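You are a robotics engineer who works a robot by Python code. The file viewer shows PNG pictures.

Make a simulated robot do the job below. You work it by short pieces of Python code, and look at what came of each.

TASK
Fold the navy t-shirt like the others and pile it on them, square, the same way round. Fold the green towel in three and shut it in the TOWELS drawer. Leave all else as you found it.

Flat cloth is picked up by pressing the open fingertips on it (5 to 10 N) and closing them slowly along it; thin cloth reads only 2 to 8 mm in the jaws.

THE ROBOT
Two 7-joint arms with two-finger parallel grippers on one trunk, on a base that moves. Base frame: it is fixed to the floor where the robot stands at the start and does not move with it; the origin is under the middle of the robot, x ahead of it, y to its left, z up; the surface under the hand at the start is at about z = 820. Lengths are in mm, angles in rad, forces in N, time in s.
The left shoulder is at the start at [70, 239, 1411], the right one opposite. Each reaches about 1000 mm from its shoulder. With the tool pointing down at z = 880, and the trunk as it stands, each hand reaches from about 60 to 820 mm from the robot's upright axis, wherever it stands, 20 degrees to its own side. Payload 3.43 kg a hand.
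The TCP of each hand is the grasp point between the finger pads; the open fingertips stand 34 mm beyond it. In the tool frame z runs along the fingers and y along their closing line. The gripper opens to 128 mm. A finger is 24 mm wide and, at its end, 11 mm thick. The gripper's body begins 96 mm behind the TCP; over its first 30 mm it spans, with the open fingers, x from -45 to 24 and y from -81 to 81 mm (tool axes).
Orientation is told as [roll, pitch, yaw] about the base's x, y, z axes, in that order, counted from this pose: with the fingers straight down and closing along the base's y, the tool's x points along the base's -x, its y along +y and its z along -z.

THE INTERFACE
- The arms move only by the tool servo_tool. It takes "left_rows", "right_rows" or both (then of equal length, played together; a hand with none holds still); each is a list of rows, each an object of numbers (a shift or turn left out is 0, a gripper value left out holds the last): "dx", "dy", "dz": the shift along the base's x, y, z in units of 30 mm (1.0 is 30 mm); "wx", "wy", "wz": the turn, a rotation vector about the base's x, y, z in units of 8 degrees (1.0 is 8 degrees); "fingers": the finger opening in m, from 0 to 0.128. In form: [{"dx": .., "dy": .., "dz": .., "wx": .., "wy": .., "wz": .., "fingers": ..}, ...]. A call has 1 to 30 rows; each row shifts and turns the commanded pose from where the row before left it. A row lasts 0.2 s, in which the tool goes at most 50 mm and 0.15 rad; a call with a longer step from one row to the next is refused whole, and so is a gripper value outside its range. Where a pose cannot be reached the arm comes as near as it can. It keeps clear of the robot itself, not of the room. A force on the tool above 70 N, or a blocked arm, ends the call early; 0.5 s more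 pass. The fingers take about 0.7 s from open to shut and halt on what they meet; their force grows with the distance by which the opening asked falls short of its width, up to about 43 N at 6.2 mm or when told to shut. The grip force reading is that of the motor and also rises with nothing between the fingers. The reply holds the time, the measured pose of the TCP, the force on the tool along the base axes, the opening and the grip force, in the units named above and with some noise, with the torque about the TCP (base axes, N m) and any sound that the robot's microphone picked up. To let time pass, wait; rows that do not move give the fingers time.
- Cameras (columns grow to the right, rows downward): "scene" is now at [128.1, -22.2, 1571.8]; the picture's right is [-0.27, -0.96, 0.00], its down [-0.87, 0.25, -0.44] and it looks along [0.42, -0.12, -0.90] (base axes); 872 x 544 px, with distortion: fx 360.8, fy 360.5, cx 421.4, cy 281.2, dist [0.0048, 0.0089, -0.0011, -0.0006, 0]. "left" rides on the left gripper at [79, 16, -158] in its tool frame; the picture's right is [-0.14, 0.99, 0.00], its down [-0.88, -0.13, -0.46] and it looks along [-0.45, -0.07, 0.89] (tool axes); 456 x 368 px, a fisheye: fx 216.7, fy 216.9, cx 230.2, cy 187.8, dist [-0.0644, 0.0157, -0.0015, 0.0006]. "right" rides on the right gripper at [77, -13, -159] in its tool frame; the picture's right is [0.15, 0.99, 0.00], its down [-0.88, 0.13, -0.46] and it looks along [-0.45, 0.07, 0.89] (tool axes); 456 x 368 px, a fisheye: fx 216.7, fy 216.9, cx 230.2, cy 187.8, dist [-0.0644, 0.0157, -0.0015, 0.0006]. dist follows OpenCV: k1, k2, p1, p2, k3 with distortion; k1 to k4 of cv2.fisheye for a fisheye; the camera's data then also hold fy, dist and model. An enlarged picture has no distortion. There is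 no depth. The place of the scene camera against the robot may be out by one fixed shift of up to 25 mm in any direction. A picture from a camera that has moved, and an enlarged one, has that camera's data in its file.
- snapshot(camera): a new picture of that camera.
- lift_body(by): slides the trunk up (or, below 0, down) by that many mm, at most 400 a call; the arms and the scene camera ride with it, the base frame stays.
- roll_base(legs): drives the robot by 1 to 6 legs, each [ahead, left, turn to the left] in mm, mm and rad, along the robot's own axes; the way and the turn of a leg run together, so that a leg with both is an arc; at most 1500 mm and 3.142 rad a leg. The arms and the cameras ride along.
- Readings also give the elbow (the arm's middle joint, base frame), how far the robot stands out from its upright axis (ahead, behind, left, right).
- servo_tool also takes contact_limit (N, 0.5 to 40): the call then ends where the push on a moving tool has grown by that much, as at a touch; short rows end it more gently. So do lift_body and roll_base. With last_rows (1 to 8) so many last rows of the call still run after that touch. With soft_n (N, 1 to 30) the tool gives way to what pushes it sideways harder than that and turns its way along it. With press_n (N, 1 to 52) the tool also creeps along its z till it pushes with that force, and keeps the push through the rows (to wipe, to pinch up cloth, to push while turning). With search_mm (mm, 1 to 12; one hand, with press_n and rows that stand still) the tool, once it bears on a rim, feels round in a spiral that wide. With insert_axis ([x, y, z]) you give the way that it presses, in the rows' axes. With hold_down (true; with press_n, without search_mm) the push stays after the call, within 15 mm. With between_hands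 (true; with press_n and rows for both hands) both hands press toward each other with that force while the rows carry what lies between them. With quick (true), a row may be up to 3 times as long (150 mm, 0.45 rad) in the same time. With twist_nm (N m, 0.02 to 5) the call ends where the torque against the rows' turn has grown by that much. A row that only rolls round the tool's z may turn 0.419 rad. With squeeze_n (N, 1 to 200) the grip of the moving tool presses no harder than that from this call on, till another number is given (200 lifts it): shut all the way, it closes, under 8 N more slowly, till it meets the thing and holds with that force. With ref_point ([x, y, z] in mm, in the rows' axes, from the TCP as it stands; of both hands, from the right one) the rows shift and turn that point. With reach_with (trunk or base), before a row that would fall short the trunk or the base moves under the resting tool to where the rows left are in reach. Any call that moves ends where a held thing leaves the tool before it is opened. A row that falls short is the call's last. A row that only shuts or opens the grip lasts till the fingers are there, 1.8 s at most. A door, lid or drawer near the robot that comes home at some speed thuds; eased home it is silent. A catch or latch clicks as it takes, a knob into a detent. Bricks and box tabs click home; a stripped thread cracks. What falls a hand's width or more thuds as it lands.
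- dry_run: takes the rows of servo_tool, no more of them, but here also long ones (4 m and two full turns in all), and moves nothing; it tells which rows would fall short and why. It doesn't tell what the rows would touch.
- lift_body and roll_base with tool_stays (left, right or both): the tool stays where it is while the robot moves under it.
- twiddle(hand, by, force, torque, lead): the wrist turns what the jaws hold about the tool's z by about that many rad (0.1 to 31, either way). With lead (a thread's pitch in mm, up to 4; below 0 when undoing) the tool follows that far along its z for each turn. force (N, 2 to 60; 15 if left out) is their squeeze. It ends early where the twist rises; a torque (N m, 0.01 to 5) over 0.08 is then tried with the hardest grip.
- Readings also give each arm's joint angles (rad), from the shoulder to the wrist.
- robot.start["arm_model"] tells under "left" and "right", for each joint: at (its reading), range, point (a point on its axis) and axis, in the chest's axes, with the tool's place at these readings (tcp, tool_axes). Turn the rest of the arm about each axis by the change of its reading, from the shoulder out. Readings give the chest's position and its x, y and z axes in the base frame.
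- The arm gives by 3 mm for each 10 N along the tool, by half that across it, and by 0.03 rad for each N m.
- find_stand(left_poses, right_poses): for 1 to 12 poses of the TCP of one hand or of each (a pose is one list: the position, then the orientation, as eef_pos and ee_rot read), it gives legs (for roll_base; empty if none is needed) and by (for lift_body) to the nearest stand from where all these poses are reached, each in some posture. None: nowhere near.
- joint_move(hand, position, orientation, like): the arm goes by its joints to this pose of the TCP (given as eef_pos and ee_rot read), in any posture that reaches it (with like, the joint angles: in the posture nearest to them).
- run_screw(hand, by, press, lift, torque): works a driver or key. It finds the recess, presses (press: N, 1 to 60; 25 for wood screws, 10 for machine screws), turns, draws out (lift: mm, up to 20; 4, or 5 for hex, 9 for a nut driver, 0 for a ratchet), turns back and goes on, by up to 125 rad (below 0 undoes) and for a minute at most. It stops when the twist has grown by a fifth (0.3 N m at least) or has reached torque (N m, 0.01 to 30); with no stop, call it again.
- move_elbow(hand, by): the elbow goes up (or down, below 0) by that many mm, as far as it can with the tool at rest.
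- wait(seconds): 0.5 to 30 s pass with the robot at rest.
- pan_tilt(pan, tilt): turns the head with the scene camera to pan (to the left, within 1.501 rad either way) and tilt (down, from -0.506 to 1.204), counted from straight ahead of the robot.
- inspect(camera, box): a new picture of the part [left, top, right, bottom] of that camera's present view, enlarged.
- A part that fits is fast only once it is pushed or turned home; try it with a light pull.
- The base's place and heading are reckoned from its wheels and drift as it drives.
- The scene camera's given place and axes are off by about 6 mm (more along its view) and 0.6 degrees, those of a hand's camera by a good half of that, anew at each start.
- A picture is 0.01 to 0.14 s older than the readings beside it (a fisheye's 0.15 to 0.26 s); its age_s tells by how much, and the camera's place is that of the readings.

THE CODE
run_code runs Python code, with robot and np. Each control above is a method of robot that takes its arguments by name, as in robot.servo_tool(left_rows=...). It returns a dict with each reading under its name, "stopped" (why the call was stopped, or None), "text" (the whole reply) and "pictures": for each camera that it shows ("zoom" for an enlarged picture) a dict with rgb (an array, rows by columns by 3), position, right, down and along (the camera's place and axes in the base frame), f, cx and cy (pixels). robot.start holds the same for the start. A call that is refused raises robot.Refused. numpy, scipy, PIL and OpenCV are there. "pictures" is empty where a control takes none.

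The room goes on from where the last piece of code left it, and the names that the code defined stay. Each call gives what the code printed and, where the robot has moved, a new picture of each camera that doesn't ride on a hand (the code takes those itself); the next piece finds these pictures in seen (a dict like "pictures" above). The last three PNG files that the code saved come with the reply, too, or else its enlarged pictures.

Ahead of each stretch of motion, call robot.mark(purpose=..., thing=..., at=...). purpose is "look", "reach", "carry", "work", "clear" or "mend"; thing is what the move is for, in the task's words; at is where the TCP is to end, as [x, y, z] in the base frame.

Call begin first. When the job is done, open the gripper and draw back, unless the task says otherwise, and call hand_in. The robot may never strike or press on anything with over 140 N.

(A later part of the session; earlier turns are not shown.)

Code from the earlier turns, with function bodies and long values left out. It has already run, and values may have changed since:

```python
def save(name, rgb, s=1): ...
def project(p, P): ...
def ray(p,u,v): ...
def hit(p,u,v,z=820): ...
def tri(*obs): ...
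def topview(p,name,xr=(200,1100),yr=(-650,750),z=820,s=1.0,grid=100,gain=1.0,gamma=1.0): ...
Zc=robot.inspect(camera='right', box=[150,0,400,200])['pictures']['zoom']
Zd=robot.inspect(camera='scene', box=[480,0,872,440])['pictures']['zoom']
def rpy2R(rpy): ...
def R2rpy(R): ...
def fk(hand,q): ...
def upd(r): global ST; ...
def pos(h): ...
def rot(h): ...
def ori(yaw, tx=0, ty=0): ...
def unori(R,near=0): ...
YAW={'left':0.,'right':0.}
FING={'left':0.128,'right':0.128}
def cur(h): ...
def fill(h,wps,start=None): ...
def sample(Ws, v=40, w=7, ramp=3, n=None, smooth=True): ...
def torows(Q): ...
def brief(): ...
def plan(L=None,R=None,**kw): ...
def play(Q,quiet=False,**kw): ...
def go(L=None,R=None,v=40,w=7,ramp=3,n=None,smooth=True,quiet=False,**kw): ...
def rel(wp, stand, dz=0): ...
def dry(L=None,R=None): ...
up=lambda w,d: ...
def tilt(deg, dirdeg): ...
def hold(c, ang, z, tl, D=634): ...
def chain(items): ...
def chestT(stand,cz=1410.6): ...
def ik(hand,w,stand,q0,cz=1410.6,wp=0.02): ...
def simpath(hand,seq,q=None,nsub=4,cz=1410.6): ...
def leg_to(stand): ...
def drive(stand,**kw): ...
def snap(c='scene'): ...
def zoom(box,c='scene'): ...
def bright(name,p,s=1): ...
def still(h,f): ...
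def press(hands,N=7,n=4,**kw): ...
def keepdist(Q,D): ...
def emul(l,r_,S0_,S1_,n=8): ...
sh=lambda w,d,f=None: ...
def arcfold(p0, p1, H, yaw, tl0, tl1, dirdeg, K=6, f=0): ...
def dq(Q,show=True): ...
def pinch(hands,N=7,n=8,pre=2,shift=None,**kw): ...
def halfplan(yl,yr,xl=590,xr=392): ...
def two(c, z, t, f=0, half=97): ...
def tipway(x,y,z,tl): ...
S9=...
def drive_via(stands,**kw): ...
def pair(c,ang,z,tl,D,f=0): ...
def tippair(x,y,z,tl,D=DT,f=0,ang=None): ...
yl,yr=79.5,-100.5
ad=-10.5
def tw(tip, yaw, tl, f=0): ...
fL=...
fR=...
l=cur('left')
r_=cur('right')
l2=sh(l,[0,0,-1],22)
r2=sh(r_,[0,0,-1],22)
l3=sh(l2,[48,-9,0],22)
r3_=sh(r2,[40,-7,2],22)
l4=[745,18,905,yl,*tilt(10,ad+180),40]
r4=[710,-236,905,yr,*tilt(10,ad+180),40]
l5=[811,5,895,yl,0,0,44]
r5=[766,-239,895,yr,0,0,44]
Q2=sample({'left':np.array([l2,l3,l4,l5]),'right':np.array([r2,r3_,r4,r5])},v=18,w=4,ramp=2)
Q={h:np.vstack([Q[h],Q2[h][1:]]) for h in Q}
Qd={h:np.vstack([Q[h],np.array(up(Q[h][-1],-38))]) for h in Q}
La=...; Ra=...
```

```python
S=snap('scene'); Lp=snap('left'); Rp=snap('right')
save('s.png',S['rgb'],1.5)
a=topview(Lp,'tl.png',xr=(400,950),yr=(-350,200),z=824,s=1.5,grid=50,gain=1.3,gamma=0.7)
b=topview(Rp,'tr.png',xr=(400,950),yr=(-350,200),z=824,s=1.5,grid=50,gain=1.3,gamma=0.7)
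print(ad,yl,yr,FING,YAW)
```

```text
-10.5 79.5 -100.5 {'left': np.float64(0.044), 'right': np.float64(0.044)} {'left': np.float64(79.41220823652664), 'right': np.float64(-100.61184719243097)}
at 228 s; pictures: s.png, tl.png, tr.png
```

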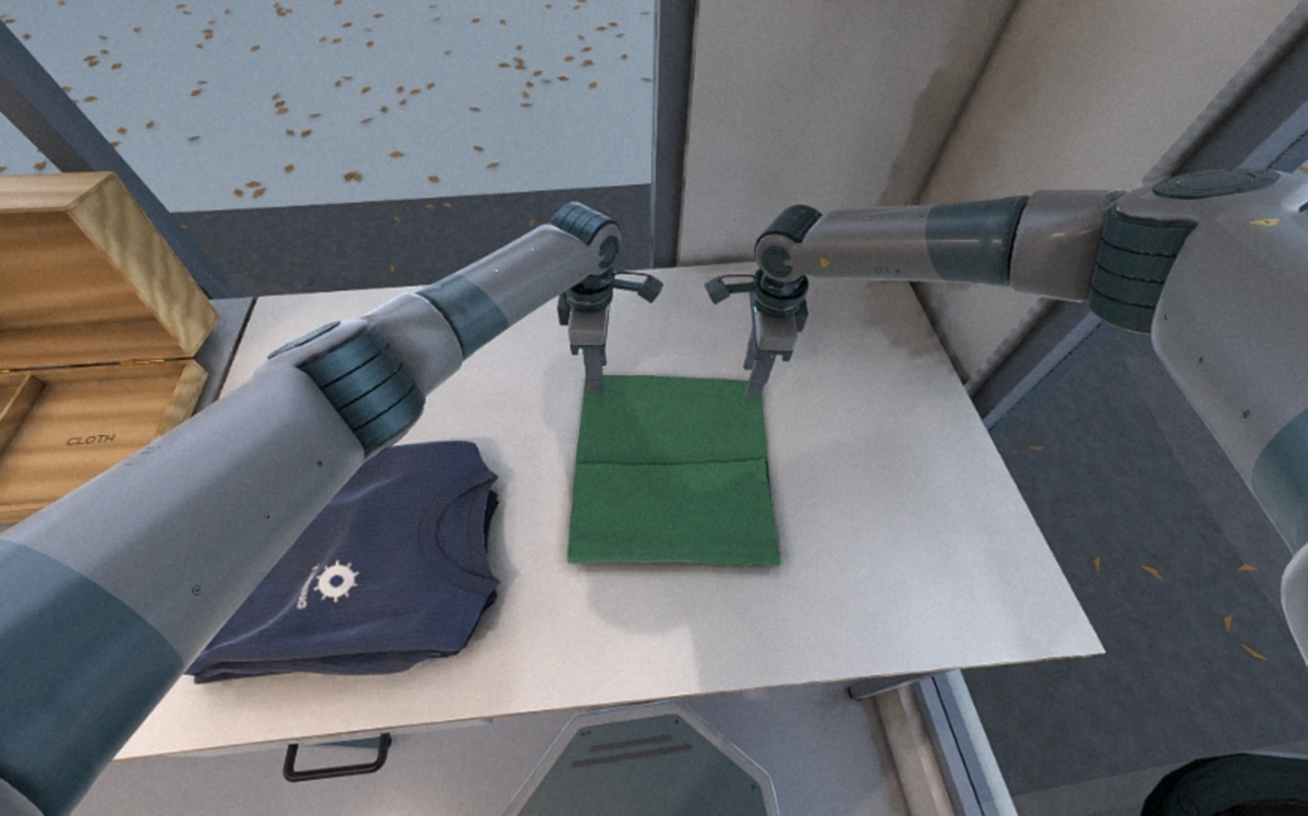

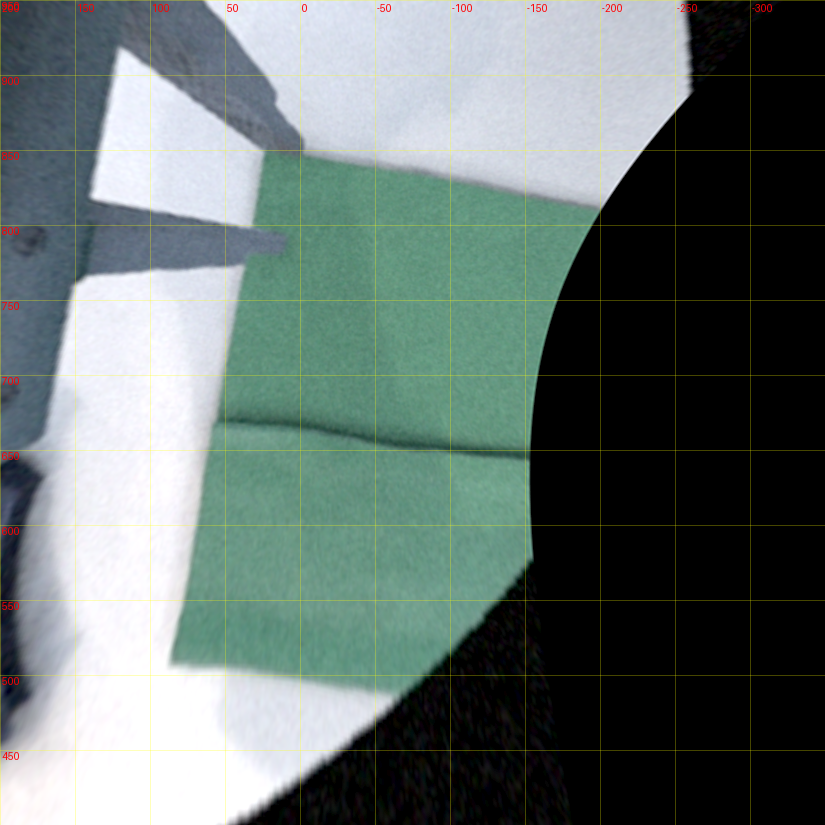

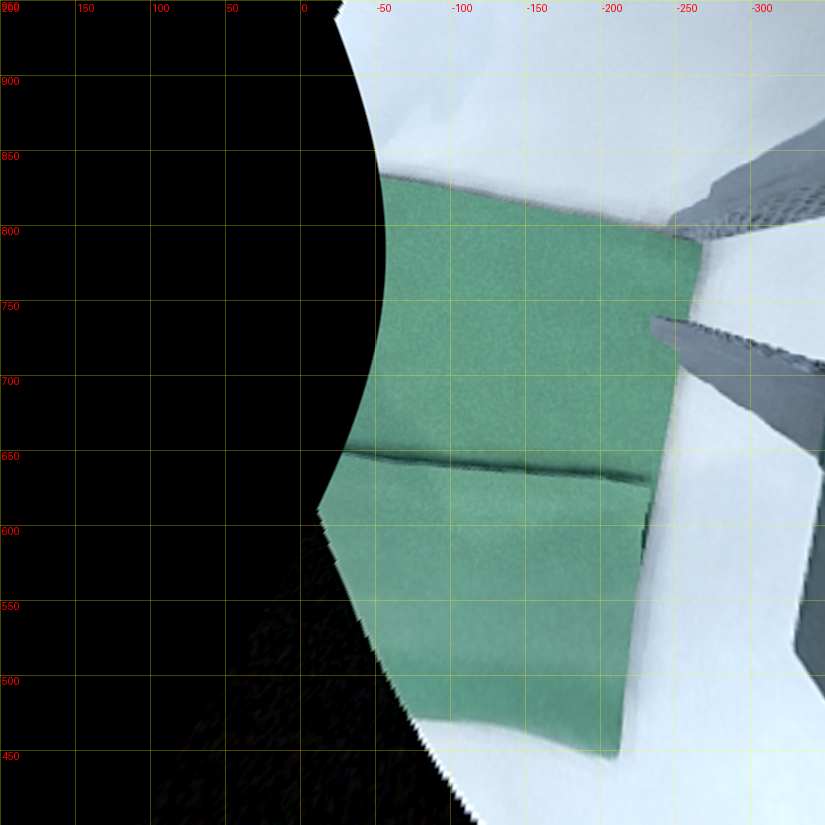

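```python
robot.mark(purpose="reach",thing="green towel",at=[816,4,860])
go(L=[[816,4,864,79.5,0,0,44]],R=[[765,-239,864,-100.5,0,0,44]],v=15,ramp=1)
print(FING)
r=pinch(['left','right'],N=6,n=8,pre=3,shift={'left':[-15,3],'right':[-15,3]})
Lp=snap('left'); Rp=snap('right')
bright('l.png',Lp,2); bright('r.png',Rp,2)
```

```text
left [816.1   4.3 864.2  79.4   0.2   0.1] grip 43.0 0.0 F [-0.6, -5.6, -2.4] elbow [548.0, 194.0, 1201.0] q [1.023, -0.091, -1.243, 0.623, 0.951, -1.335, 2.091]
right [ 765.  -238.3  864.2 -100.6   -0.1    0.1] grip 43.5 0.1 F [2.0, 0.4, 0.1] elbow [527.0, -418.0, 1269.0] q [1.201, 0.564, -1.796, 1.257, -1.768, 1.079, -0.614]
t 228.9 base [108.2, 28.4, -0.004] out [780.0, 300.0, 300.0, 520.0] chest z 1412.4 stopped None
{'left': np.float64(0.044), 'right': np.float64(0.044)}
[]
left [801.8   6.1 857.8  79.3  -0.1  -0.5] grip 5.4 9.9 F [2.1, -6.0, 5.7] elbow [543.0, 214.0, 1187.0] q [0.988, -0.044, -1.246, 0.742, 0.925, -1.347, 2.15]
right [ 751.1 -235.4  857.4 -100.6   -0.1    0.2] grip 5.3 10.1 F [4.1, 0.4, 5.8] elbow [523.0, -422.0, 1265.0] q [1.187, 0.574, -1.803, 1.293, -1.791, 1.072, -0.579]
t 231.7 base [108.2, 28.4, -0.004] out [760.0, 300.0, 300.0, 530.0] chest z 1412.5 stopped None
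at 232 s; pictures: scene, l.png, r.png
```

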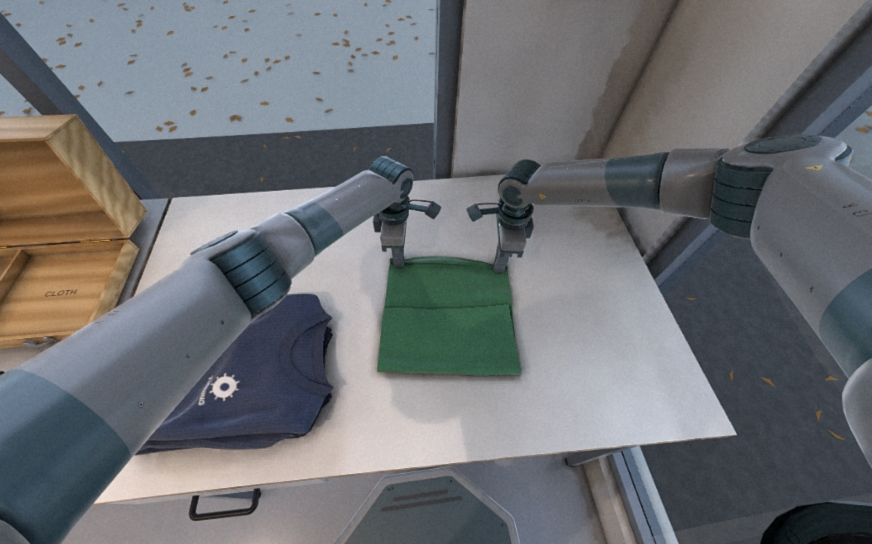

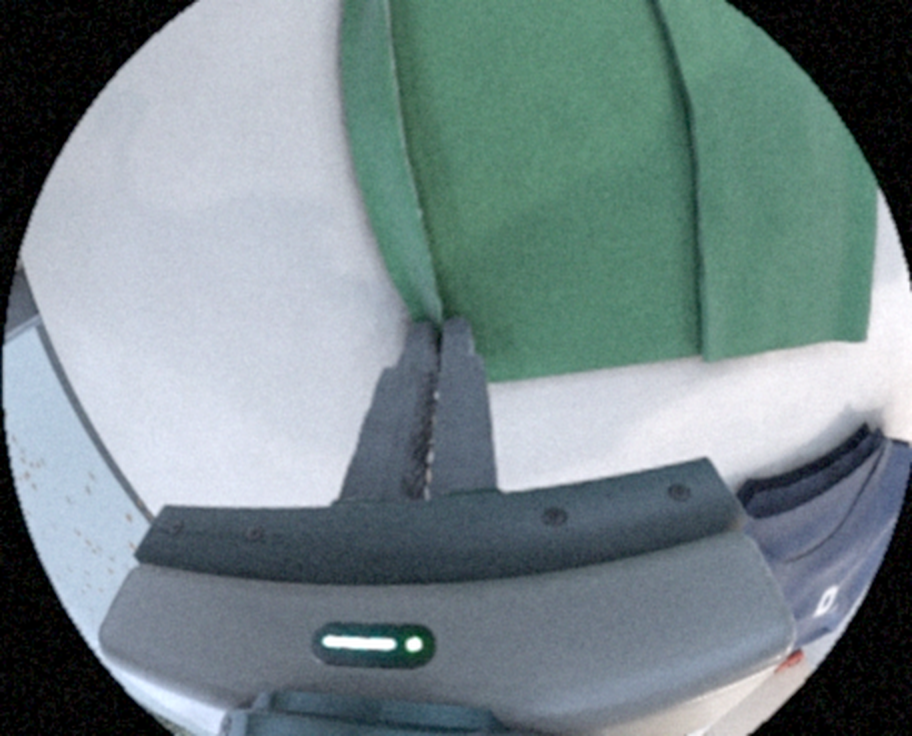

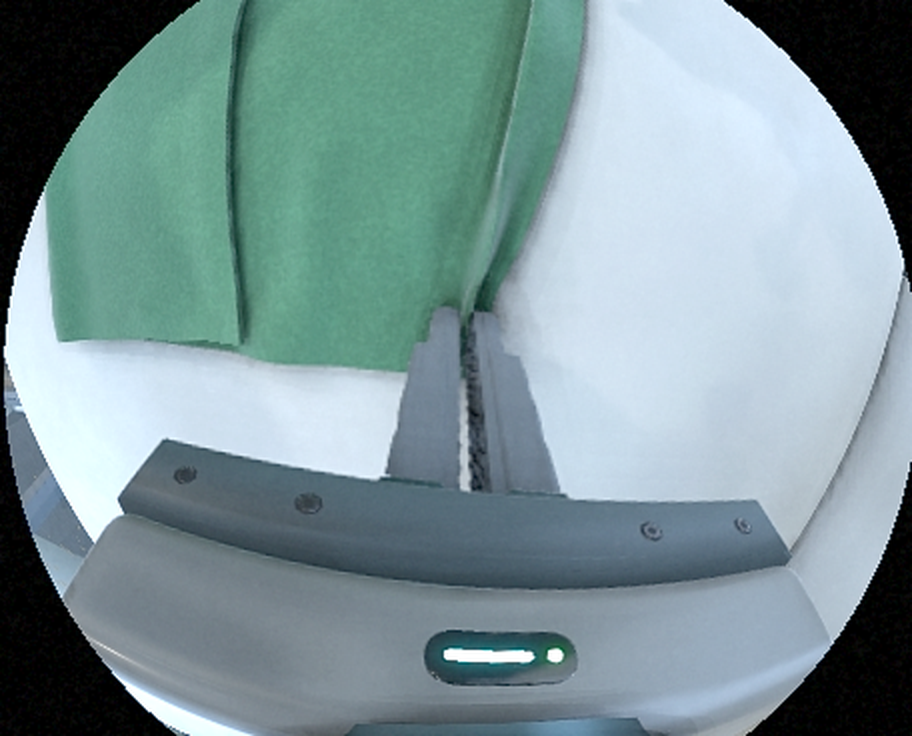

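```python
a=topview(Lp,'tl.png',xr=(400,950),yr=(-350,200),z=826,s=1.5,grid=50,gain=1.3,gamma=0.7)
b=topview(Rp,'tr.png',xr=(400,950),yr=(-350,200),z=826,s=1.5,grid=50,gain=1.3,gamma=0.7)
c=topview(seen['scene'],'ts.png',xr=(400,950),yr=(-350,200),z=826,s=1.5,grid=50,gain=1.3,gamma=0.7)
```

```text
at 232 s; pictures: tl.png, tr.png, ts.png
```

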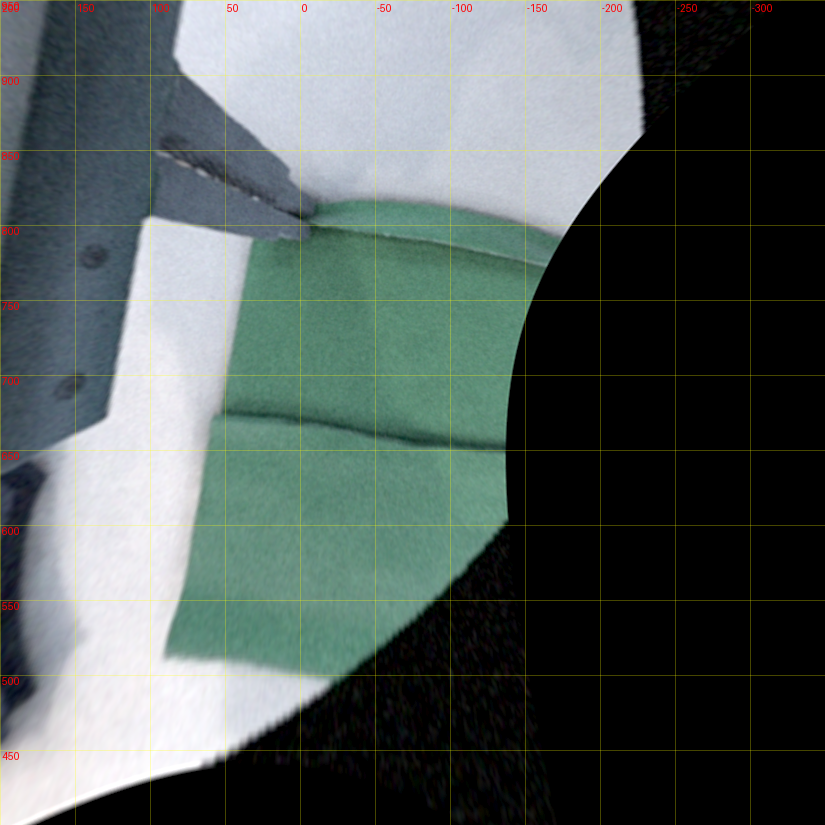

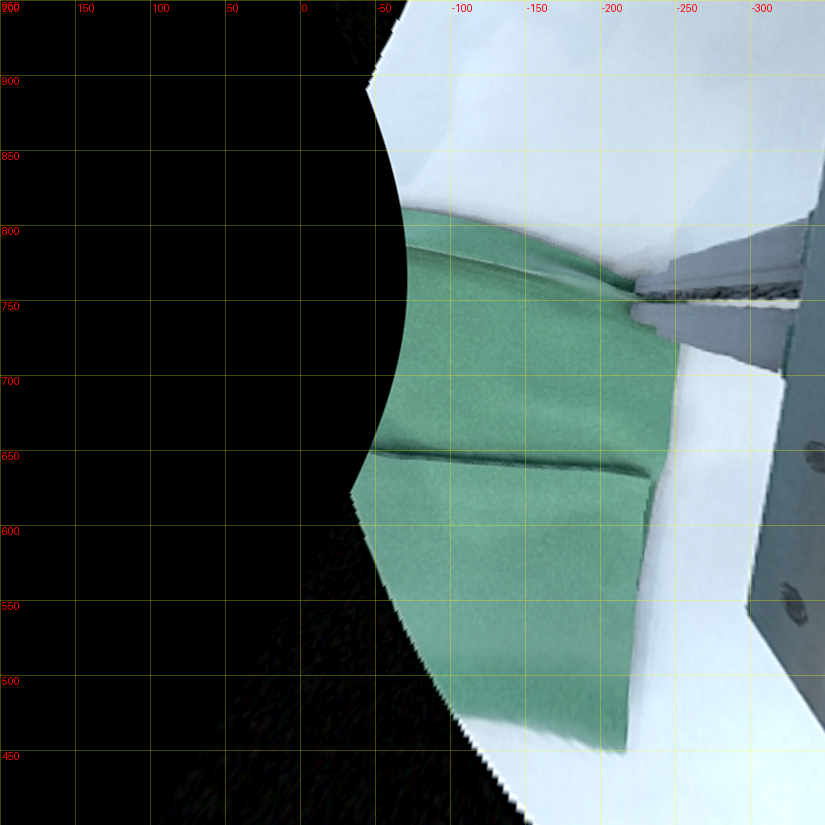

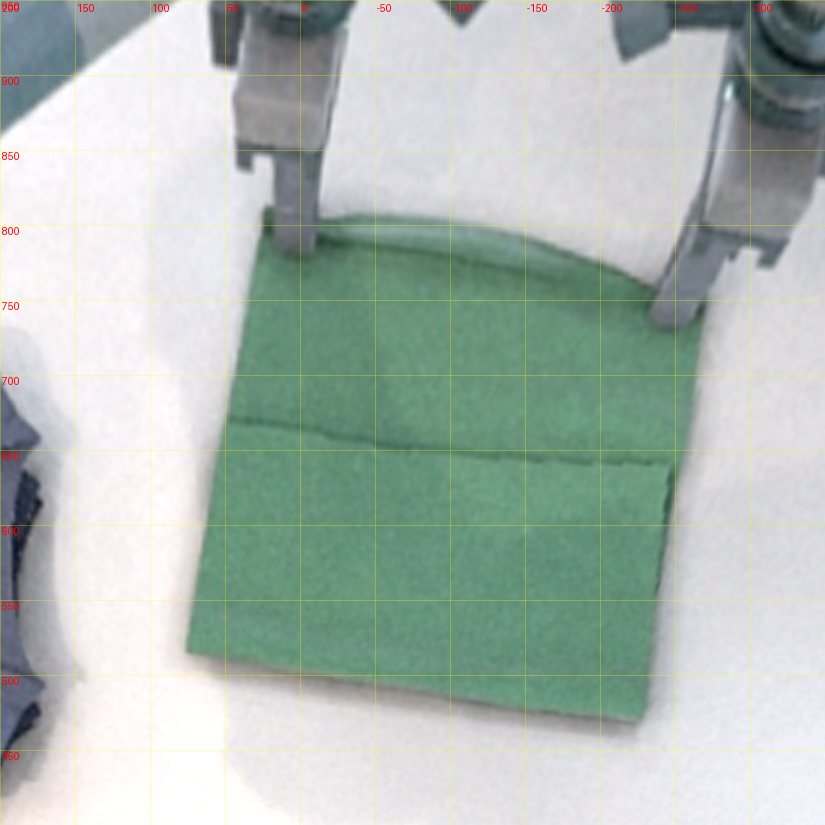

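```python
d=np.array([-0.983,0.182,0])
def arc2(p0,trav,yaw,z1=848,H=82,K=8,tl1=24):
    p0=np.array([p0[0],p0[1],824.]); out=[]
    for k in range(1,K+1):
        ph=np.pi*k/K; s=(1-np.cos(ph))/2
        tip=p0+d*trav*s; tip[2]=824+(z1-824)*s+H*np.sin(ph)
        out.append(tw(tip,yaw,tl1*max(0,(k/K-0.2)/0.8),0))
    return out
L=arc2(pos('left'),222,yl); R=arc2(pos('right'),218,yr)
print(np.round(L,0),np.round(R,0))
Q=plan(L,R,v=26,w=5,ramp=3)
ok=dq(Q)
if ok:
    robot.mark(purpose="work",thing="green towel",at=[float(round(v)) for v in L[-1][:3]])
    play(Q)
    Lp=snap('left'); Rp=snap('right')
    bright('l.png',Lp,2); bright('r.png',Rp,2)
    c=topview(snap('scene'),'ts.png',xr=(400,950),yr=(-350,200),z=830,s=1.5,grid=50,gain=1.3,gamma=0.7)
```

```text
[[793.   8. 890.  80.  -0.   0.   0.]
 [769.  12. 919.  80.  -0.  -1.   0.]
 [731.  19. 941.  80.  -1.  -5.   0.]
 [687.  27. 952.  80.  -2.  -9.   0.]
 [644.  35. 950.  80.  -2. -13.   0.]
 [606.  42. 935.  80.  -3. -16.   0.]
 [580.  47. 910.  80.  -4. -20.   0.]
 [570.  49. 879.  80.  -4. -24.   0.]] [[ 743. -234.  890. -100.   -0.    0.    0.]
 [ 719. -229.  919. -100.   -0.   -1.    0.]
 [ 682. -223.  941. -100.   -1.   -5.    0.]
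 [ 639. -215.  952. -100.   -2.   -9.    0.]
 [ 596. -207.  950. -100.   -2.  -13.    0.]
 [ 559. -200.  935. -100.   -3.  -16.    0.]
 [ 533. -195.  910. -100.   -4.  -20.    0.]
 [ 523. -193.  879. -100.   -4.  -24.    0.]]
16 every row is in reach
left [567.5  51.  876.1  79.6  -4.4 -23. ] grip 5.0 7.6 F [0.6, -5.5, -2.6] elbow [384.0, 394.0, 1057.0] q [0.49, 0.377, -1.262, 2.0, 0.213, -1.593, 2.707]
right [ 521.4 -192.7  876.8 -100.3   -4.2  -23.6] grip 5.0 8.2 F [1.4, 0.3, 0.9] elbow [443.0, -489.0, 1218.0] q [0.979, 0.763, -1.984, 2.227, -2.861, 1.415, 0.4]
t 235.6 base [108.2, 28.4, -0.004] out [490.0, 300.0, 440.0, 600.0] chest z 1412.9 stopped None
at 236 s; pictures: scene, l.png, r.png, ts.png
```

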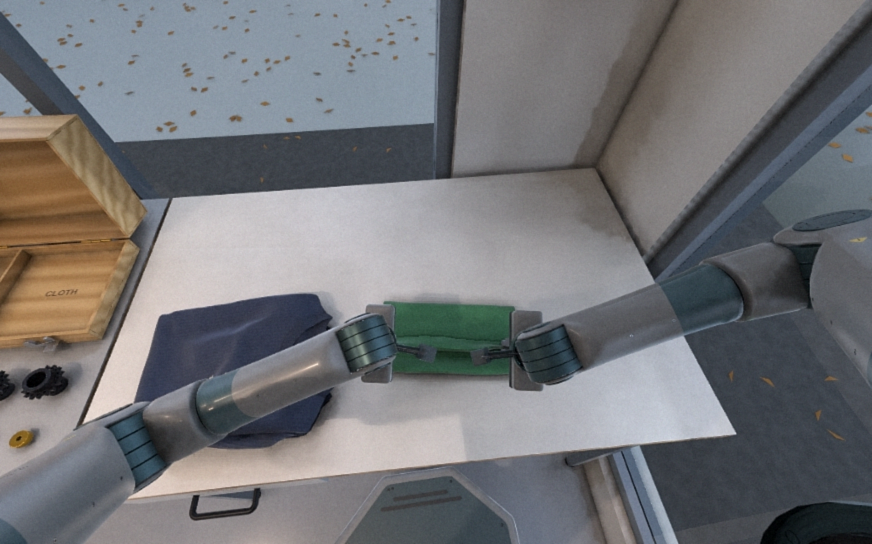

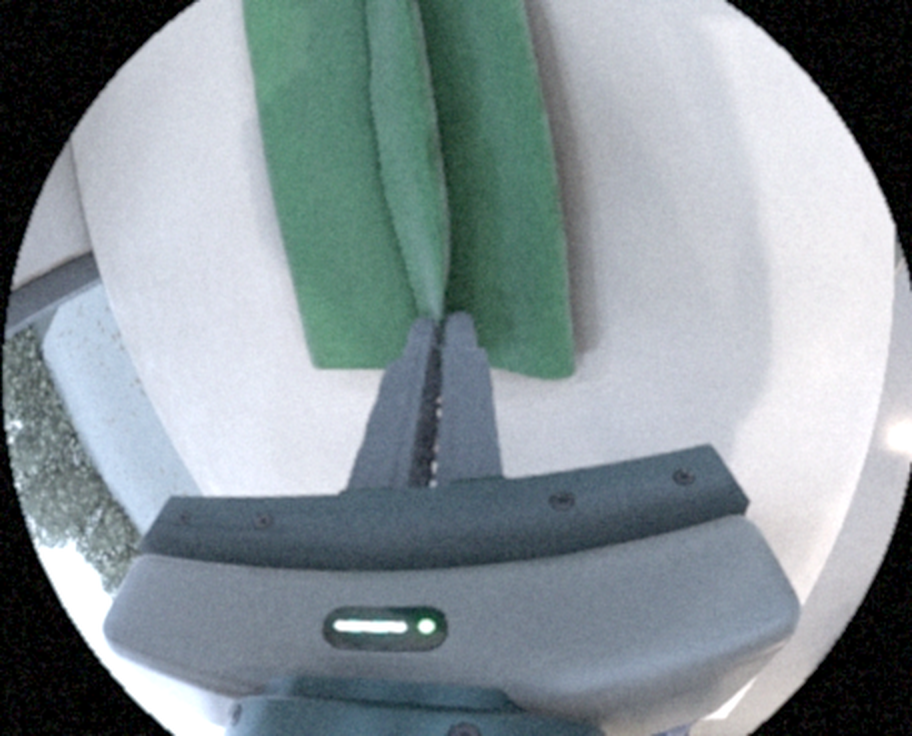

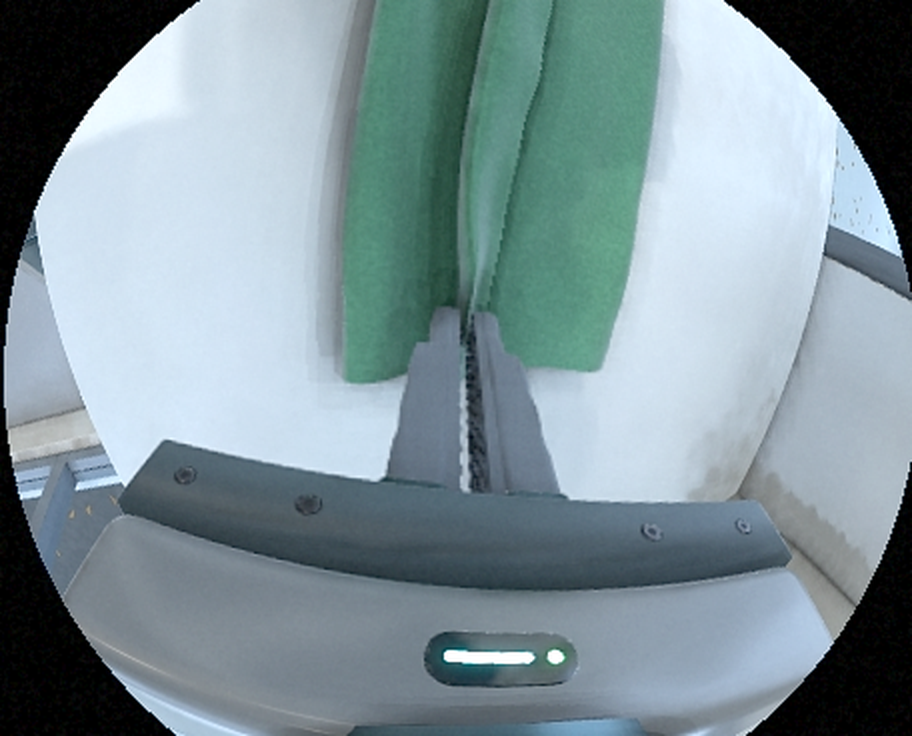

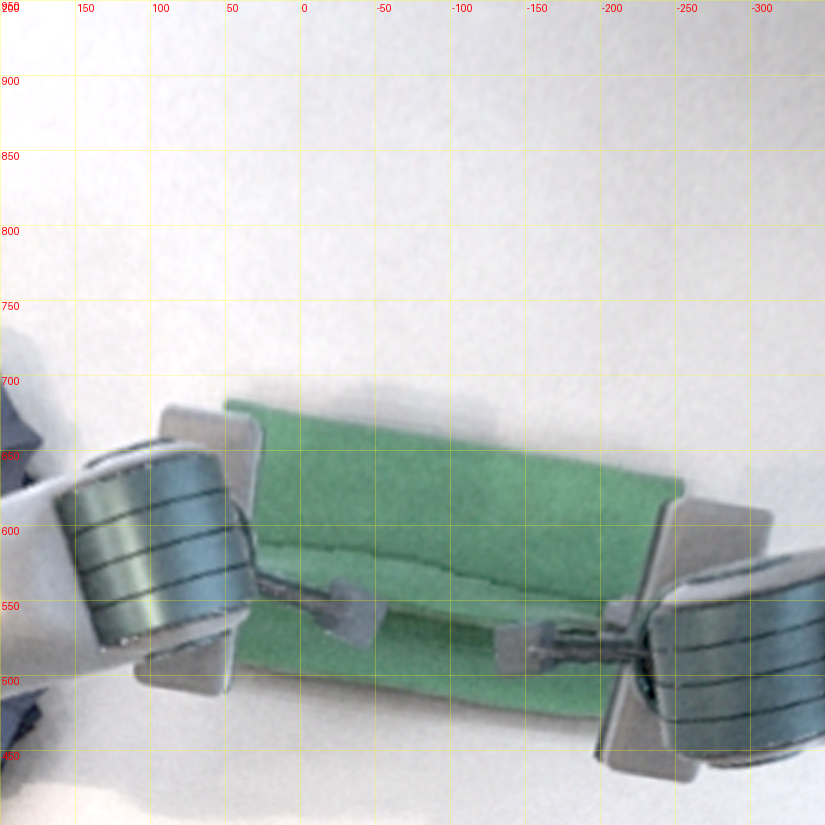

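```python
def tipof(h): return pos(h)+34*rot(h)[:,2]
def rel_path(h,yaw):
    t=tipof(h); t[2]=846
    return [tw(t+d*4+[0,0,1],yaw,22,20),tw(t+d*28+[0,0,0],yaw,16,22),tw(t+d*54+[0,0,1],yaw,12,22),tw(t+d*66+[0,0,30],yaw,10,26),tw(t+d*62+[0,0,90],yaw,8,36)]
L=rel_path('left',yl); R=rel_path('right',yr)
print(np.round(L,0),np.round(R,0))
Q1=plan(L[:1],R[:1],n=3) if False else None
Q=plan(L,R,v=16,w=4,ramp=3)
print(np.round(Q['left'],0))
ok=dq(Q)
```

```text
[[564.  52. 879.  80.  -4. -22.  20.]
 [544.  55. 879.  80.  -3. -16.  22.]
 [521.  60. 880.  80.  -2. -12.  22.]
 [510.  62. 909.  80.  -2. -10.  26.]
 [515.  61. 970.  80.  -1.  -8.  36.]] [[ 519. -192.  879. -100.   -4.  -22.   20.]
 [ 498. -188.  879. -100.   -3.  -16.   22.]
 [ 475. -184.  880. -100.   -2.  -12.   22.]
 [ 464. -182.  909. -100.   -2.  -10.   26.]
 [ 469. -183.  970. -100.   -1.   -8.   36.]]
[[568.  51. 876.  80.  -4. -23.   0.]
 [566.  51. 878.  80.  -4. -22.  12.]
 [563.  52. 879.  80.  -4. -21.  21.]
 [554.  53. 879.  80.  -3. -18.  22.]
 [540.  56. 879.  80.  -3. -15.  22.]
 [525.  59. 880.  80.  -2. -13.  22.]
 [515.  61. 888.  80.  -2. -11.  23.]
 [511.  61. 903.  80.  -2. -10.  25.]
 [510.  62. 918.  80.  -2.  -9.  27.]
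 [510.  62. 933.  80.  -2.  -9.  30.]
 [511.  61. 948.  80.  -2.  -8.  32.]
 [513.  61. 959.  80.  -1.  -8.  34.]
 [514.  61. 966.  80.  -1.  -8.  35.]
 [515.  61. 970.  80.  -1.  -8.  36.]]
13 every row is in reach
at 236 s; pictures: scene
```

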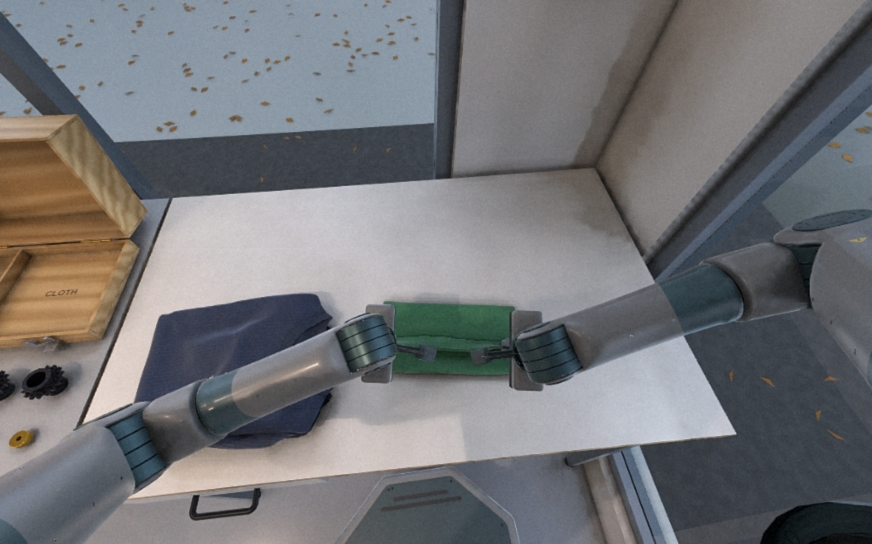

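```python
for h in Q:
    q=Q[h].copy(); q[1,6]=20; q[2,6]=21
    Q[h]=np.vstack([q[:2],(q[1]+q[2])/2,q[2:]])
robot.mark(purpose="clear",thing="green towel",at=[515,61,970])
play(Q)
Lp=snap('left'); Rp=snap('right')
bright('l.png',Lp,2); bright('r.png',Rp,2)
c=topview(snap('scene'),'ts.png',xr=(400,950),yr=(-350,200),z=830,s=1.5,grid=50,gain=1.3,gamma=0.7)
```

```text
left [515.9  60.2 968.5  79.5  -1.6  -8. ] grip 36.0 0.0 F [-0.5, -5.7, -3.0] elbow [412.0, 369.0, 1066.0] q [0.55, 0.314, -1.107, 2.197, 0.574, -2.011, 2.742]
right [ 469.4 -183.9  969.7 -100.2   -1.5   -7.9] grip 35.5 0.1 F [2.2, 0.3, 0.0] elbow [459.0, -506.0, 1275.0] q [1.15, 0.819, -1.89, 2.452, -2.379, 1.473, 0.351]
t 239.9 base [108.2, 28.4, -0.004] out [460.0, 300.0, 420.0, 610.0] chest z 1412.5 stopped None
at 240 s; pictures: scene, l.png, r.png, ts.png
```

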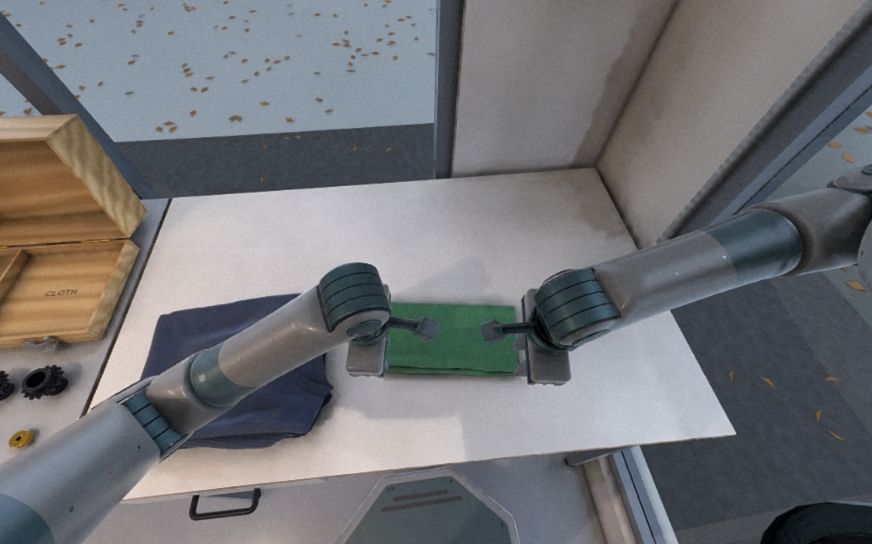

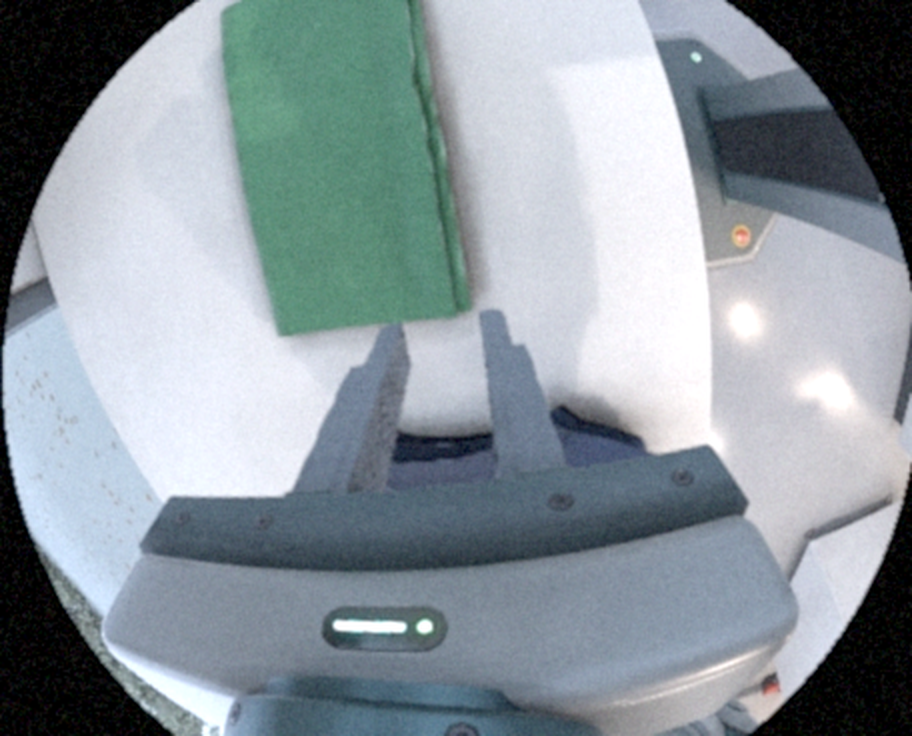

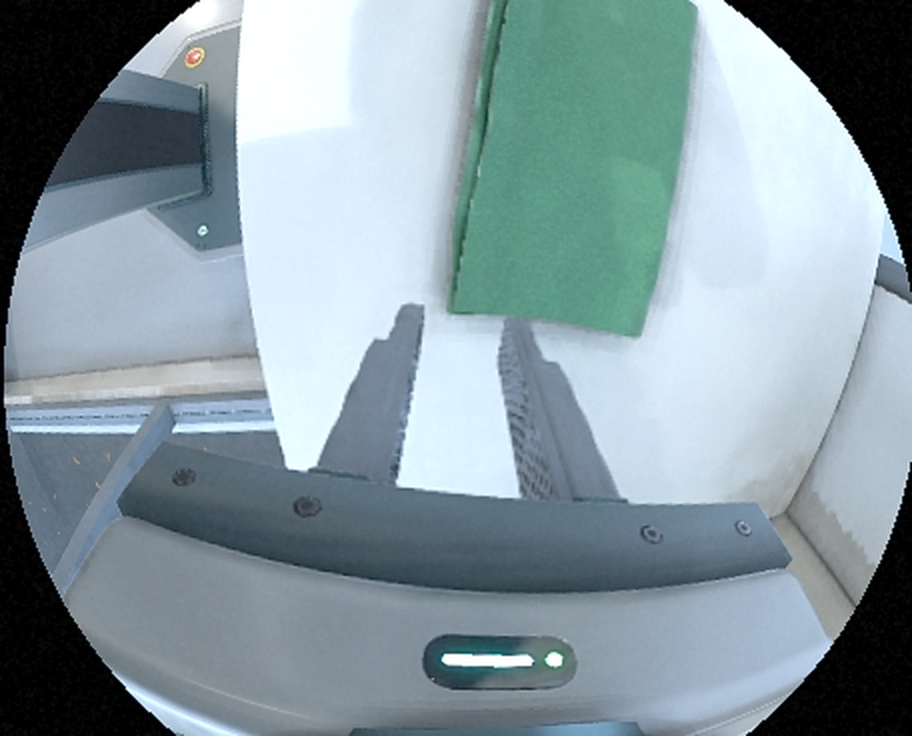

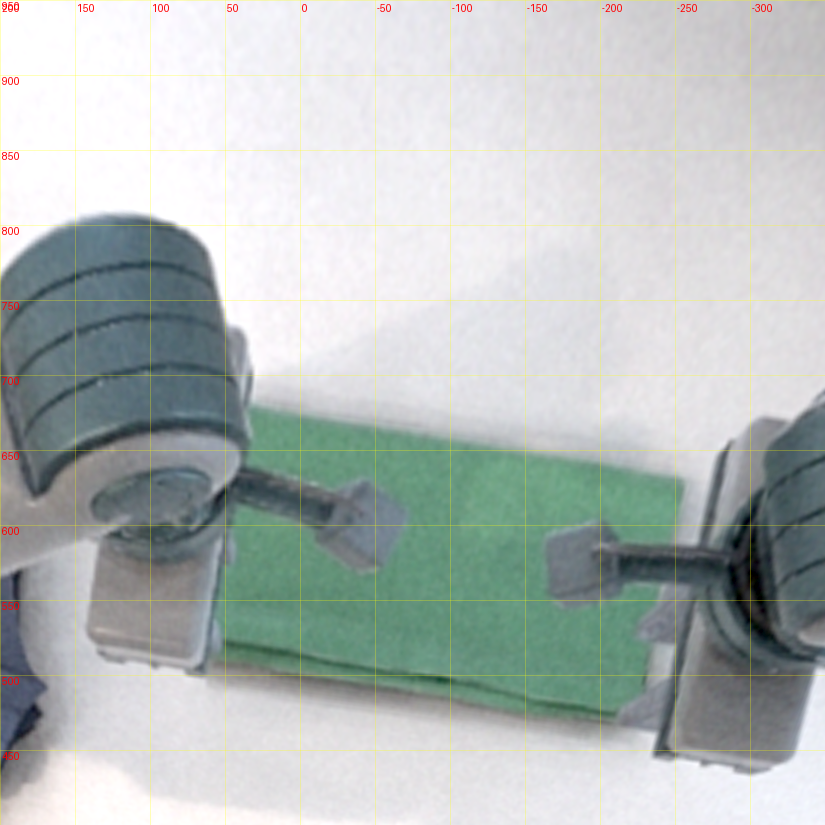

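```python
S=snap('scene')
Z1=zoom([160,460,300,544]); bright('z1.png',Z1,1)
Z2=zoom([380,225,456,330],'left'); bright('z2.png',Z2,1)
print(Z1['rgb'].shape,Z2['rgb'].shape)
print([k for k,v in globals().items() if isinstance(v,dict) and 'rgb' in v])
a=topview(Lp,'tl.png',xr=(400,750),yr=(-300,150),z=834,s=2,grid=50,gain=1.3,gamma=0.7)
```

```text
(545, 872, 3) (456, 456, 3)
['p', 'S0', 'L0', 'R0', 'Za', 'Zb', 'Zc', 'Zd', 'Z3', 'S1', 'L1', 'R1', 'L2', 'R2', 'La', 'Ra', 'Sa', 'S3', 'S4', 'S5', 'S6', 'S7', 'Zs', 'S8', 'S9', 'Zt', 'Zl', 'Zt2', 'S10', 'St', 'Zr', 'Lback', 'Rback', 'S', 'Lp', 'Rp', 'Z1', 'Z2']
at 240 s; pictures: z1.png, z2.png, tl.png
```

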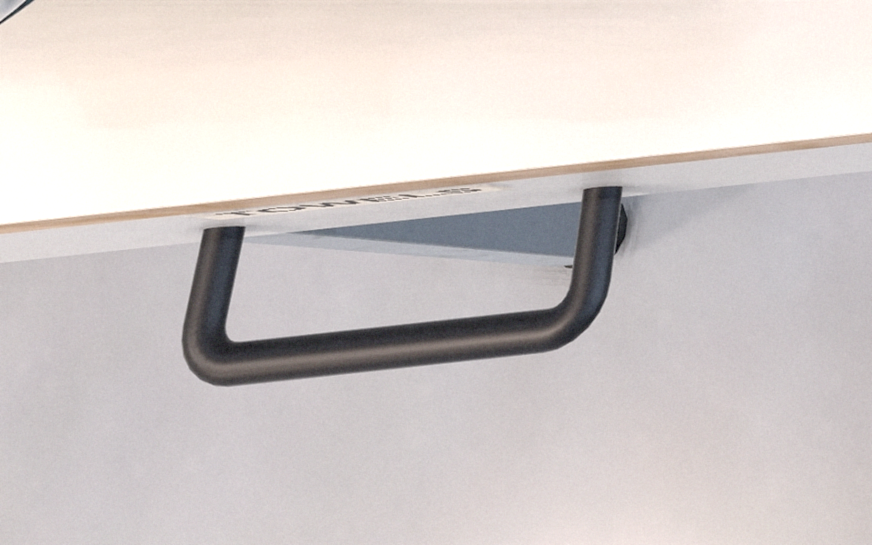

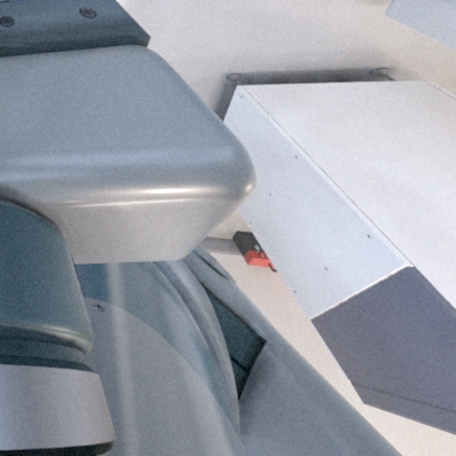

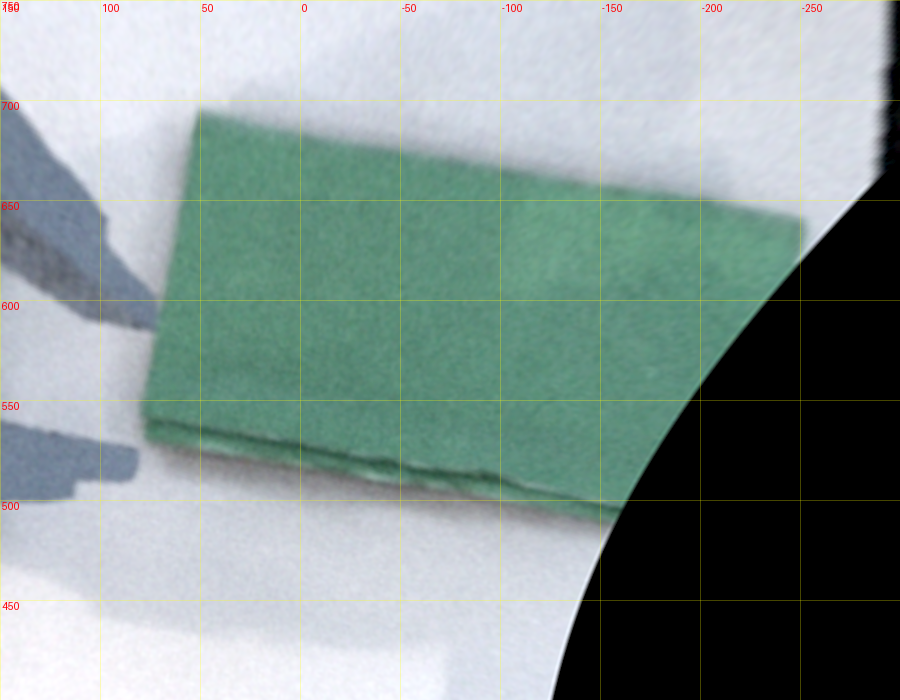

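```python
for k in ['S0','L0','R0','Za','Zb','Zc','Zd','Z3','S1','L1','R1','L2','R2','La','Ra','Sa','S3','S4','S5','S6','S7','Zs','S8','S9','Zt','Zl','Zt2','S10','St','Zr','Lback','Rback','S']:
    P=globals()[k]
    uv=project(P,np.array([295.,400,745]))
    print(k,np.round(P['position']),np.round(P['along'],2),P['rgb'].shape[:2],np.round(uv))
print(hit(Z1,205,365,745),hit(Z1,578,322,745),hit(Z1,225,228,745),hit(Z1,602,188,745))
```

```text
S0 [ 128.  -22. 1572.] [ 0.4 -0.1 -0.9] (544, 872) [207. 433.]
L0 [ 510.  117. 1170.] [ 0.5 -0.1 -0.9] (368, 456) [343.  -2.]
R0 [ 331. -340. 1117.] [ 0.5  0.1 -0.9] (368, 456) [456. 156.]
Za [ 128.  -22. 1572.] [ 0.4 -0.1 -0.9] (545, 872) [-1029.  2674.]
Zb [ 128.  -22. 1572.] [ 0.4 -0.1 -0.9] (545, 872) [-991. 1088.]
Zc [ 331. -340. 1117.] [ 0.5  0.1 -0.9] (456, 456) [435. 309.]
Zd [ 128.  -22. 1572.] [ 0.4 -0.1 -0.9] (545, 872) [ 46. 535.]
Z3 [ 128.  -22. 1572.] [ 0.4 -0.1 -0.9] (545, 872) [ 44. 637.]
S1 [ 342.  -24. 1572.] [ 0.4 -0.2 -0.9] (544, 872) [217. 596.]
L1 [ 607. -321. 1171.] [ 0.2 -0.4 -0.9] (368, 456) [ 225. -126.]
R1 [ 125. -404. 1116.] [ 0.3 -0.3 -0.9] (368, 456) [441. -19.]
L2 [ 893. -304. 1064.] [ 0.4 -0.1 -0.9] (368, 456) [-10000. -10000.]
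R2 [ 432. -268. 1065.] [-0.5 -0.  -0.9] (368, 456) [  2. 164.]
La [ 781.  -70. 1052.] [ 0.1  0.4 -0.9] (368, 456) [431. 225.]
Ra [ 767. -164. 1054.] [-0.  -0.5 -0.9] (368, 456) [ 37. -57.]
Sa [ 345.  -20. 1572.] [ 0.4 -0.2 -0.9] (544, 872) [218. 596.]
S3 [ 165.   68. 1586.] [ 0.5 -0.3 -0.8] (544, 872) [226. 566.]
S4 [ 159.   68. 1587.] [ 0.5 -0.3 -0.8] (544, 872) [226. 565.]
S5 [ 292.   -4. 1586.] [ 0.5 -0.3 -0.8] (544, 872) [199. 751.]
S6 [ 295.   -4. 1586.] [ 0.5 -0.3 -0.8] (544, 872) [199. 751.]
S7 [ 189.   36. 1574.] [ 0.4 -0.1 -0.9] (544, 872) [235. 472.]
Zs [ 190.   36. 1574.] [ 0.4 -0.1 -0.9] (545, 872) [-201.  738.]
S8 [ 163.  521. 1574.] [ 0.4 -0.1 -0.9] (544, 872) [453. 382.]
S9 [ 164.  519. 1575.] [ 0.4 -0.1 -0.9] (544, 872) [453. 382.]
Zt [ 250.   14. 1584.] [ 0.5 -0.1 -0.8] (545, 872) [-1507.   943.]
Zl [ 372.  -19. 1091.] [ 0.1  0.4 -0.9] (456, 456) [521. 708.]
Zt2 [ 164.  519. 1575.] [ 0.4 -0.1 -0.9] (545, 872) [1393. 2175.]
S10 [ 405.  272. 1583.] [ 0.5  0.1 -0.8] (544, 872) [341. 567.]
St [ 253.   14. 1583.] [ 0.5 -0.1 -0.8] (544, 872) [220. 517.]
Zr [ 383. -105. 1088.] [ 0.  -0.5 -0.9] (456, 456) [ -730. -6032.]
Lback [ 534.  -21. 1106.] [-0.1  0.5 -0.9] (368, 456) [328. 227.]
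Rback [ 527. -134. 1139.] [-0.3 -0.4 -0.9] (368, 456) [185. -71.]
S [ 250.   14. 1583.] [ 0.5 -0.1 -0.8] (544, 872) [221. 516.]
[301.1 453.  745. ] [297.7 339.9 745. ] [338.1 454.3 745. ] [333.9 336.6 745. ]
at 240 s; pictures: none, as the robot has not moved
```

```python
def crop(P,c,name,w=70,h=45,s=7):
    u,v=project(P,np.array(c,float)); x0=int(max(0,u-w)); y0=int(max(0,v-h))
    im=P['rgb'][y0:y0+2*h,x0:x0+2*w]; save(name,np.clip(im/255.*1.3,0,1)**0.7*255,s); print(name,x0,y0,s); return x0,y0,s
c9=crop(S9,[300,400,745],'c9.png')
bright('zd.png',Zd,1); bright('zc.png',Zc,2)
```

```text
c9.png 381 334 7
at 240 s; pictures: c9.png, zd.png, zc.png
```

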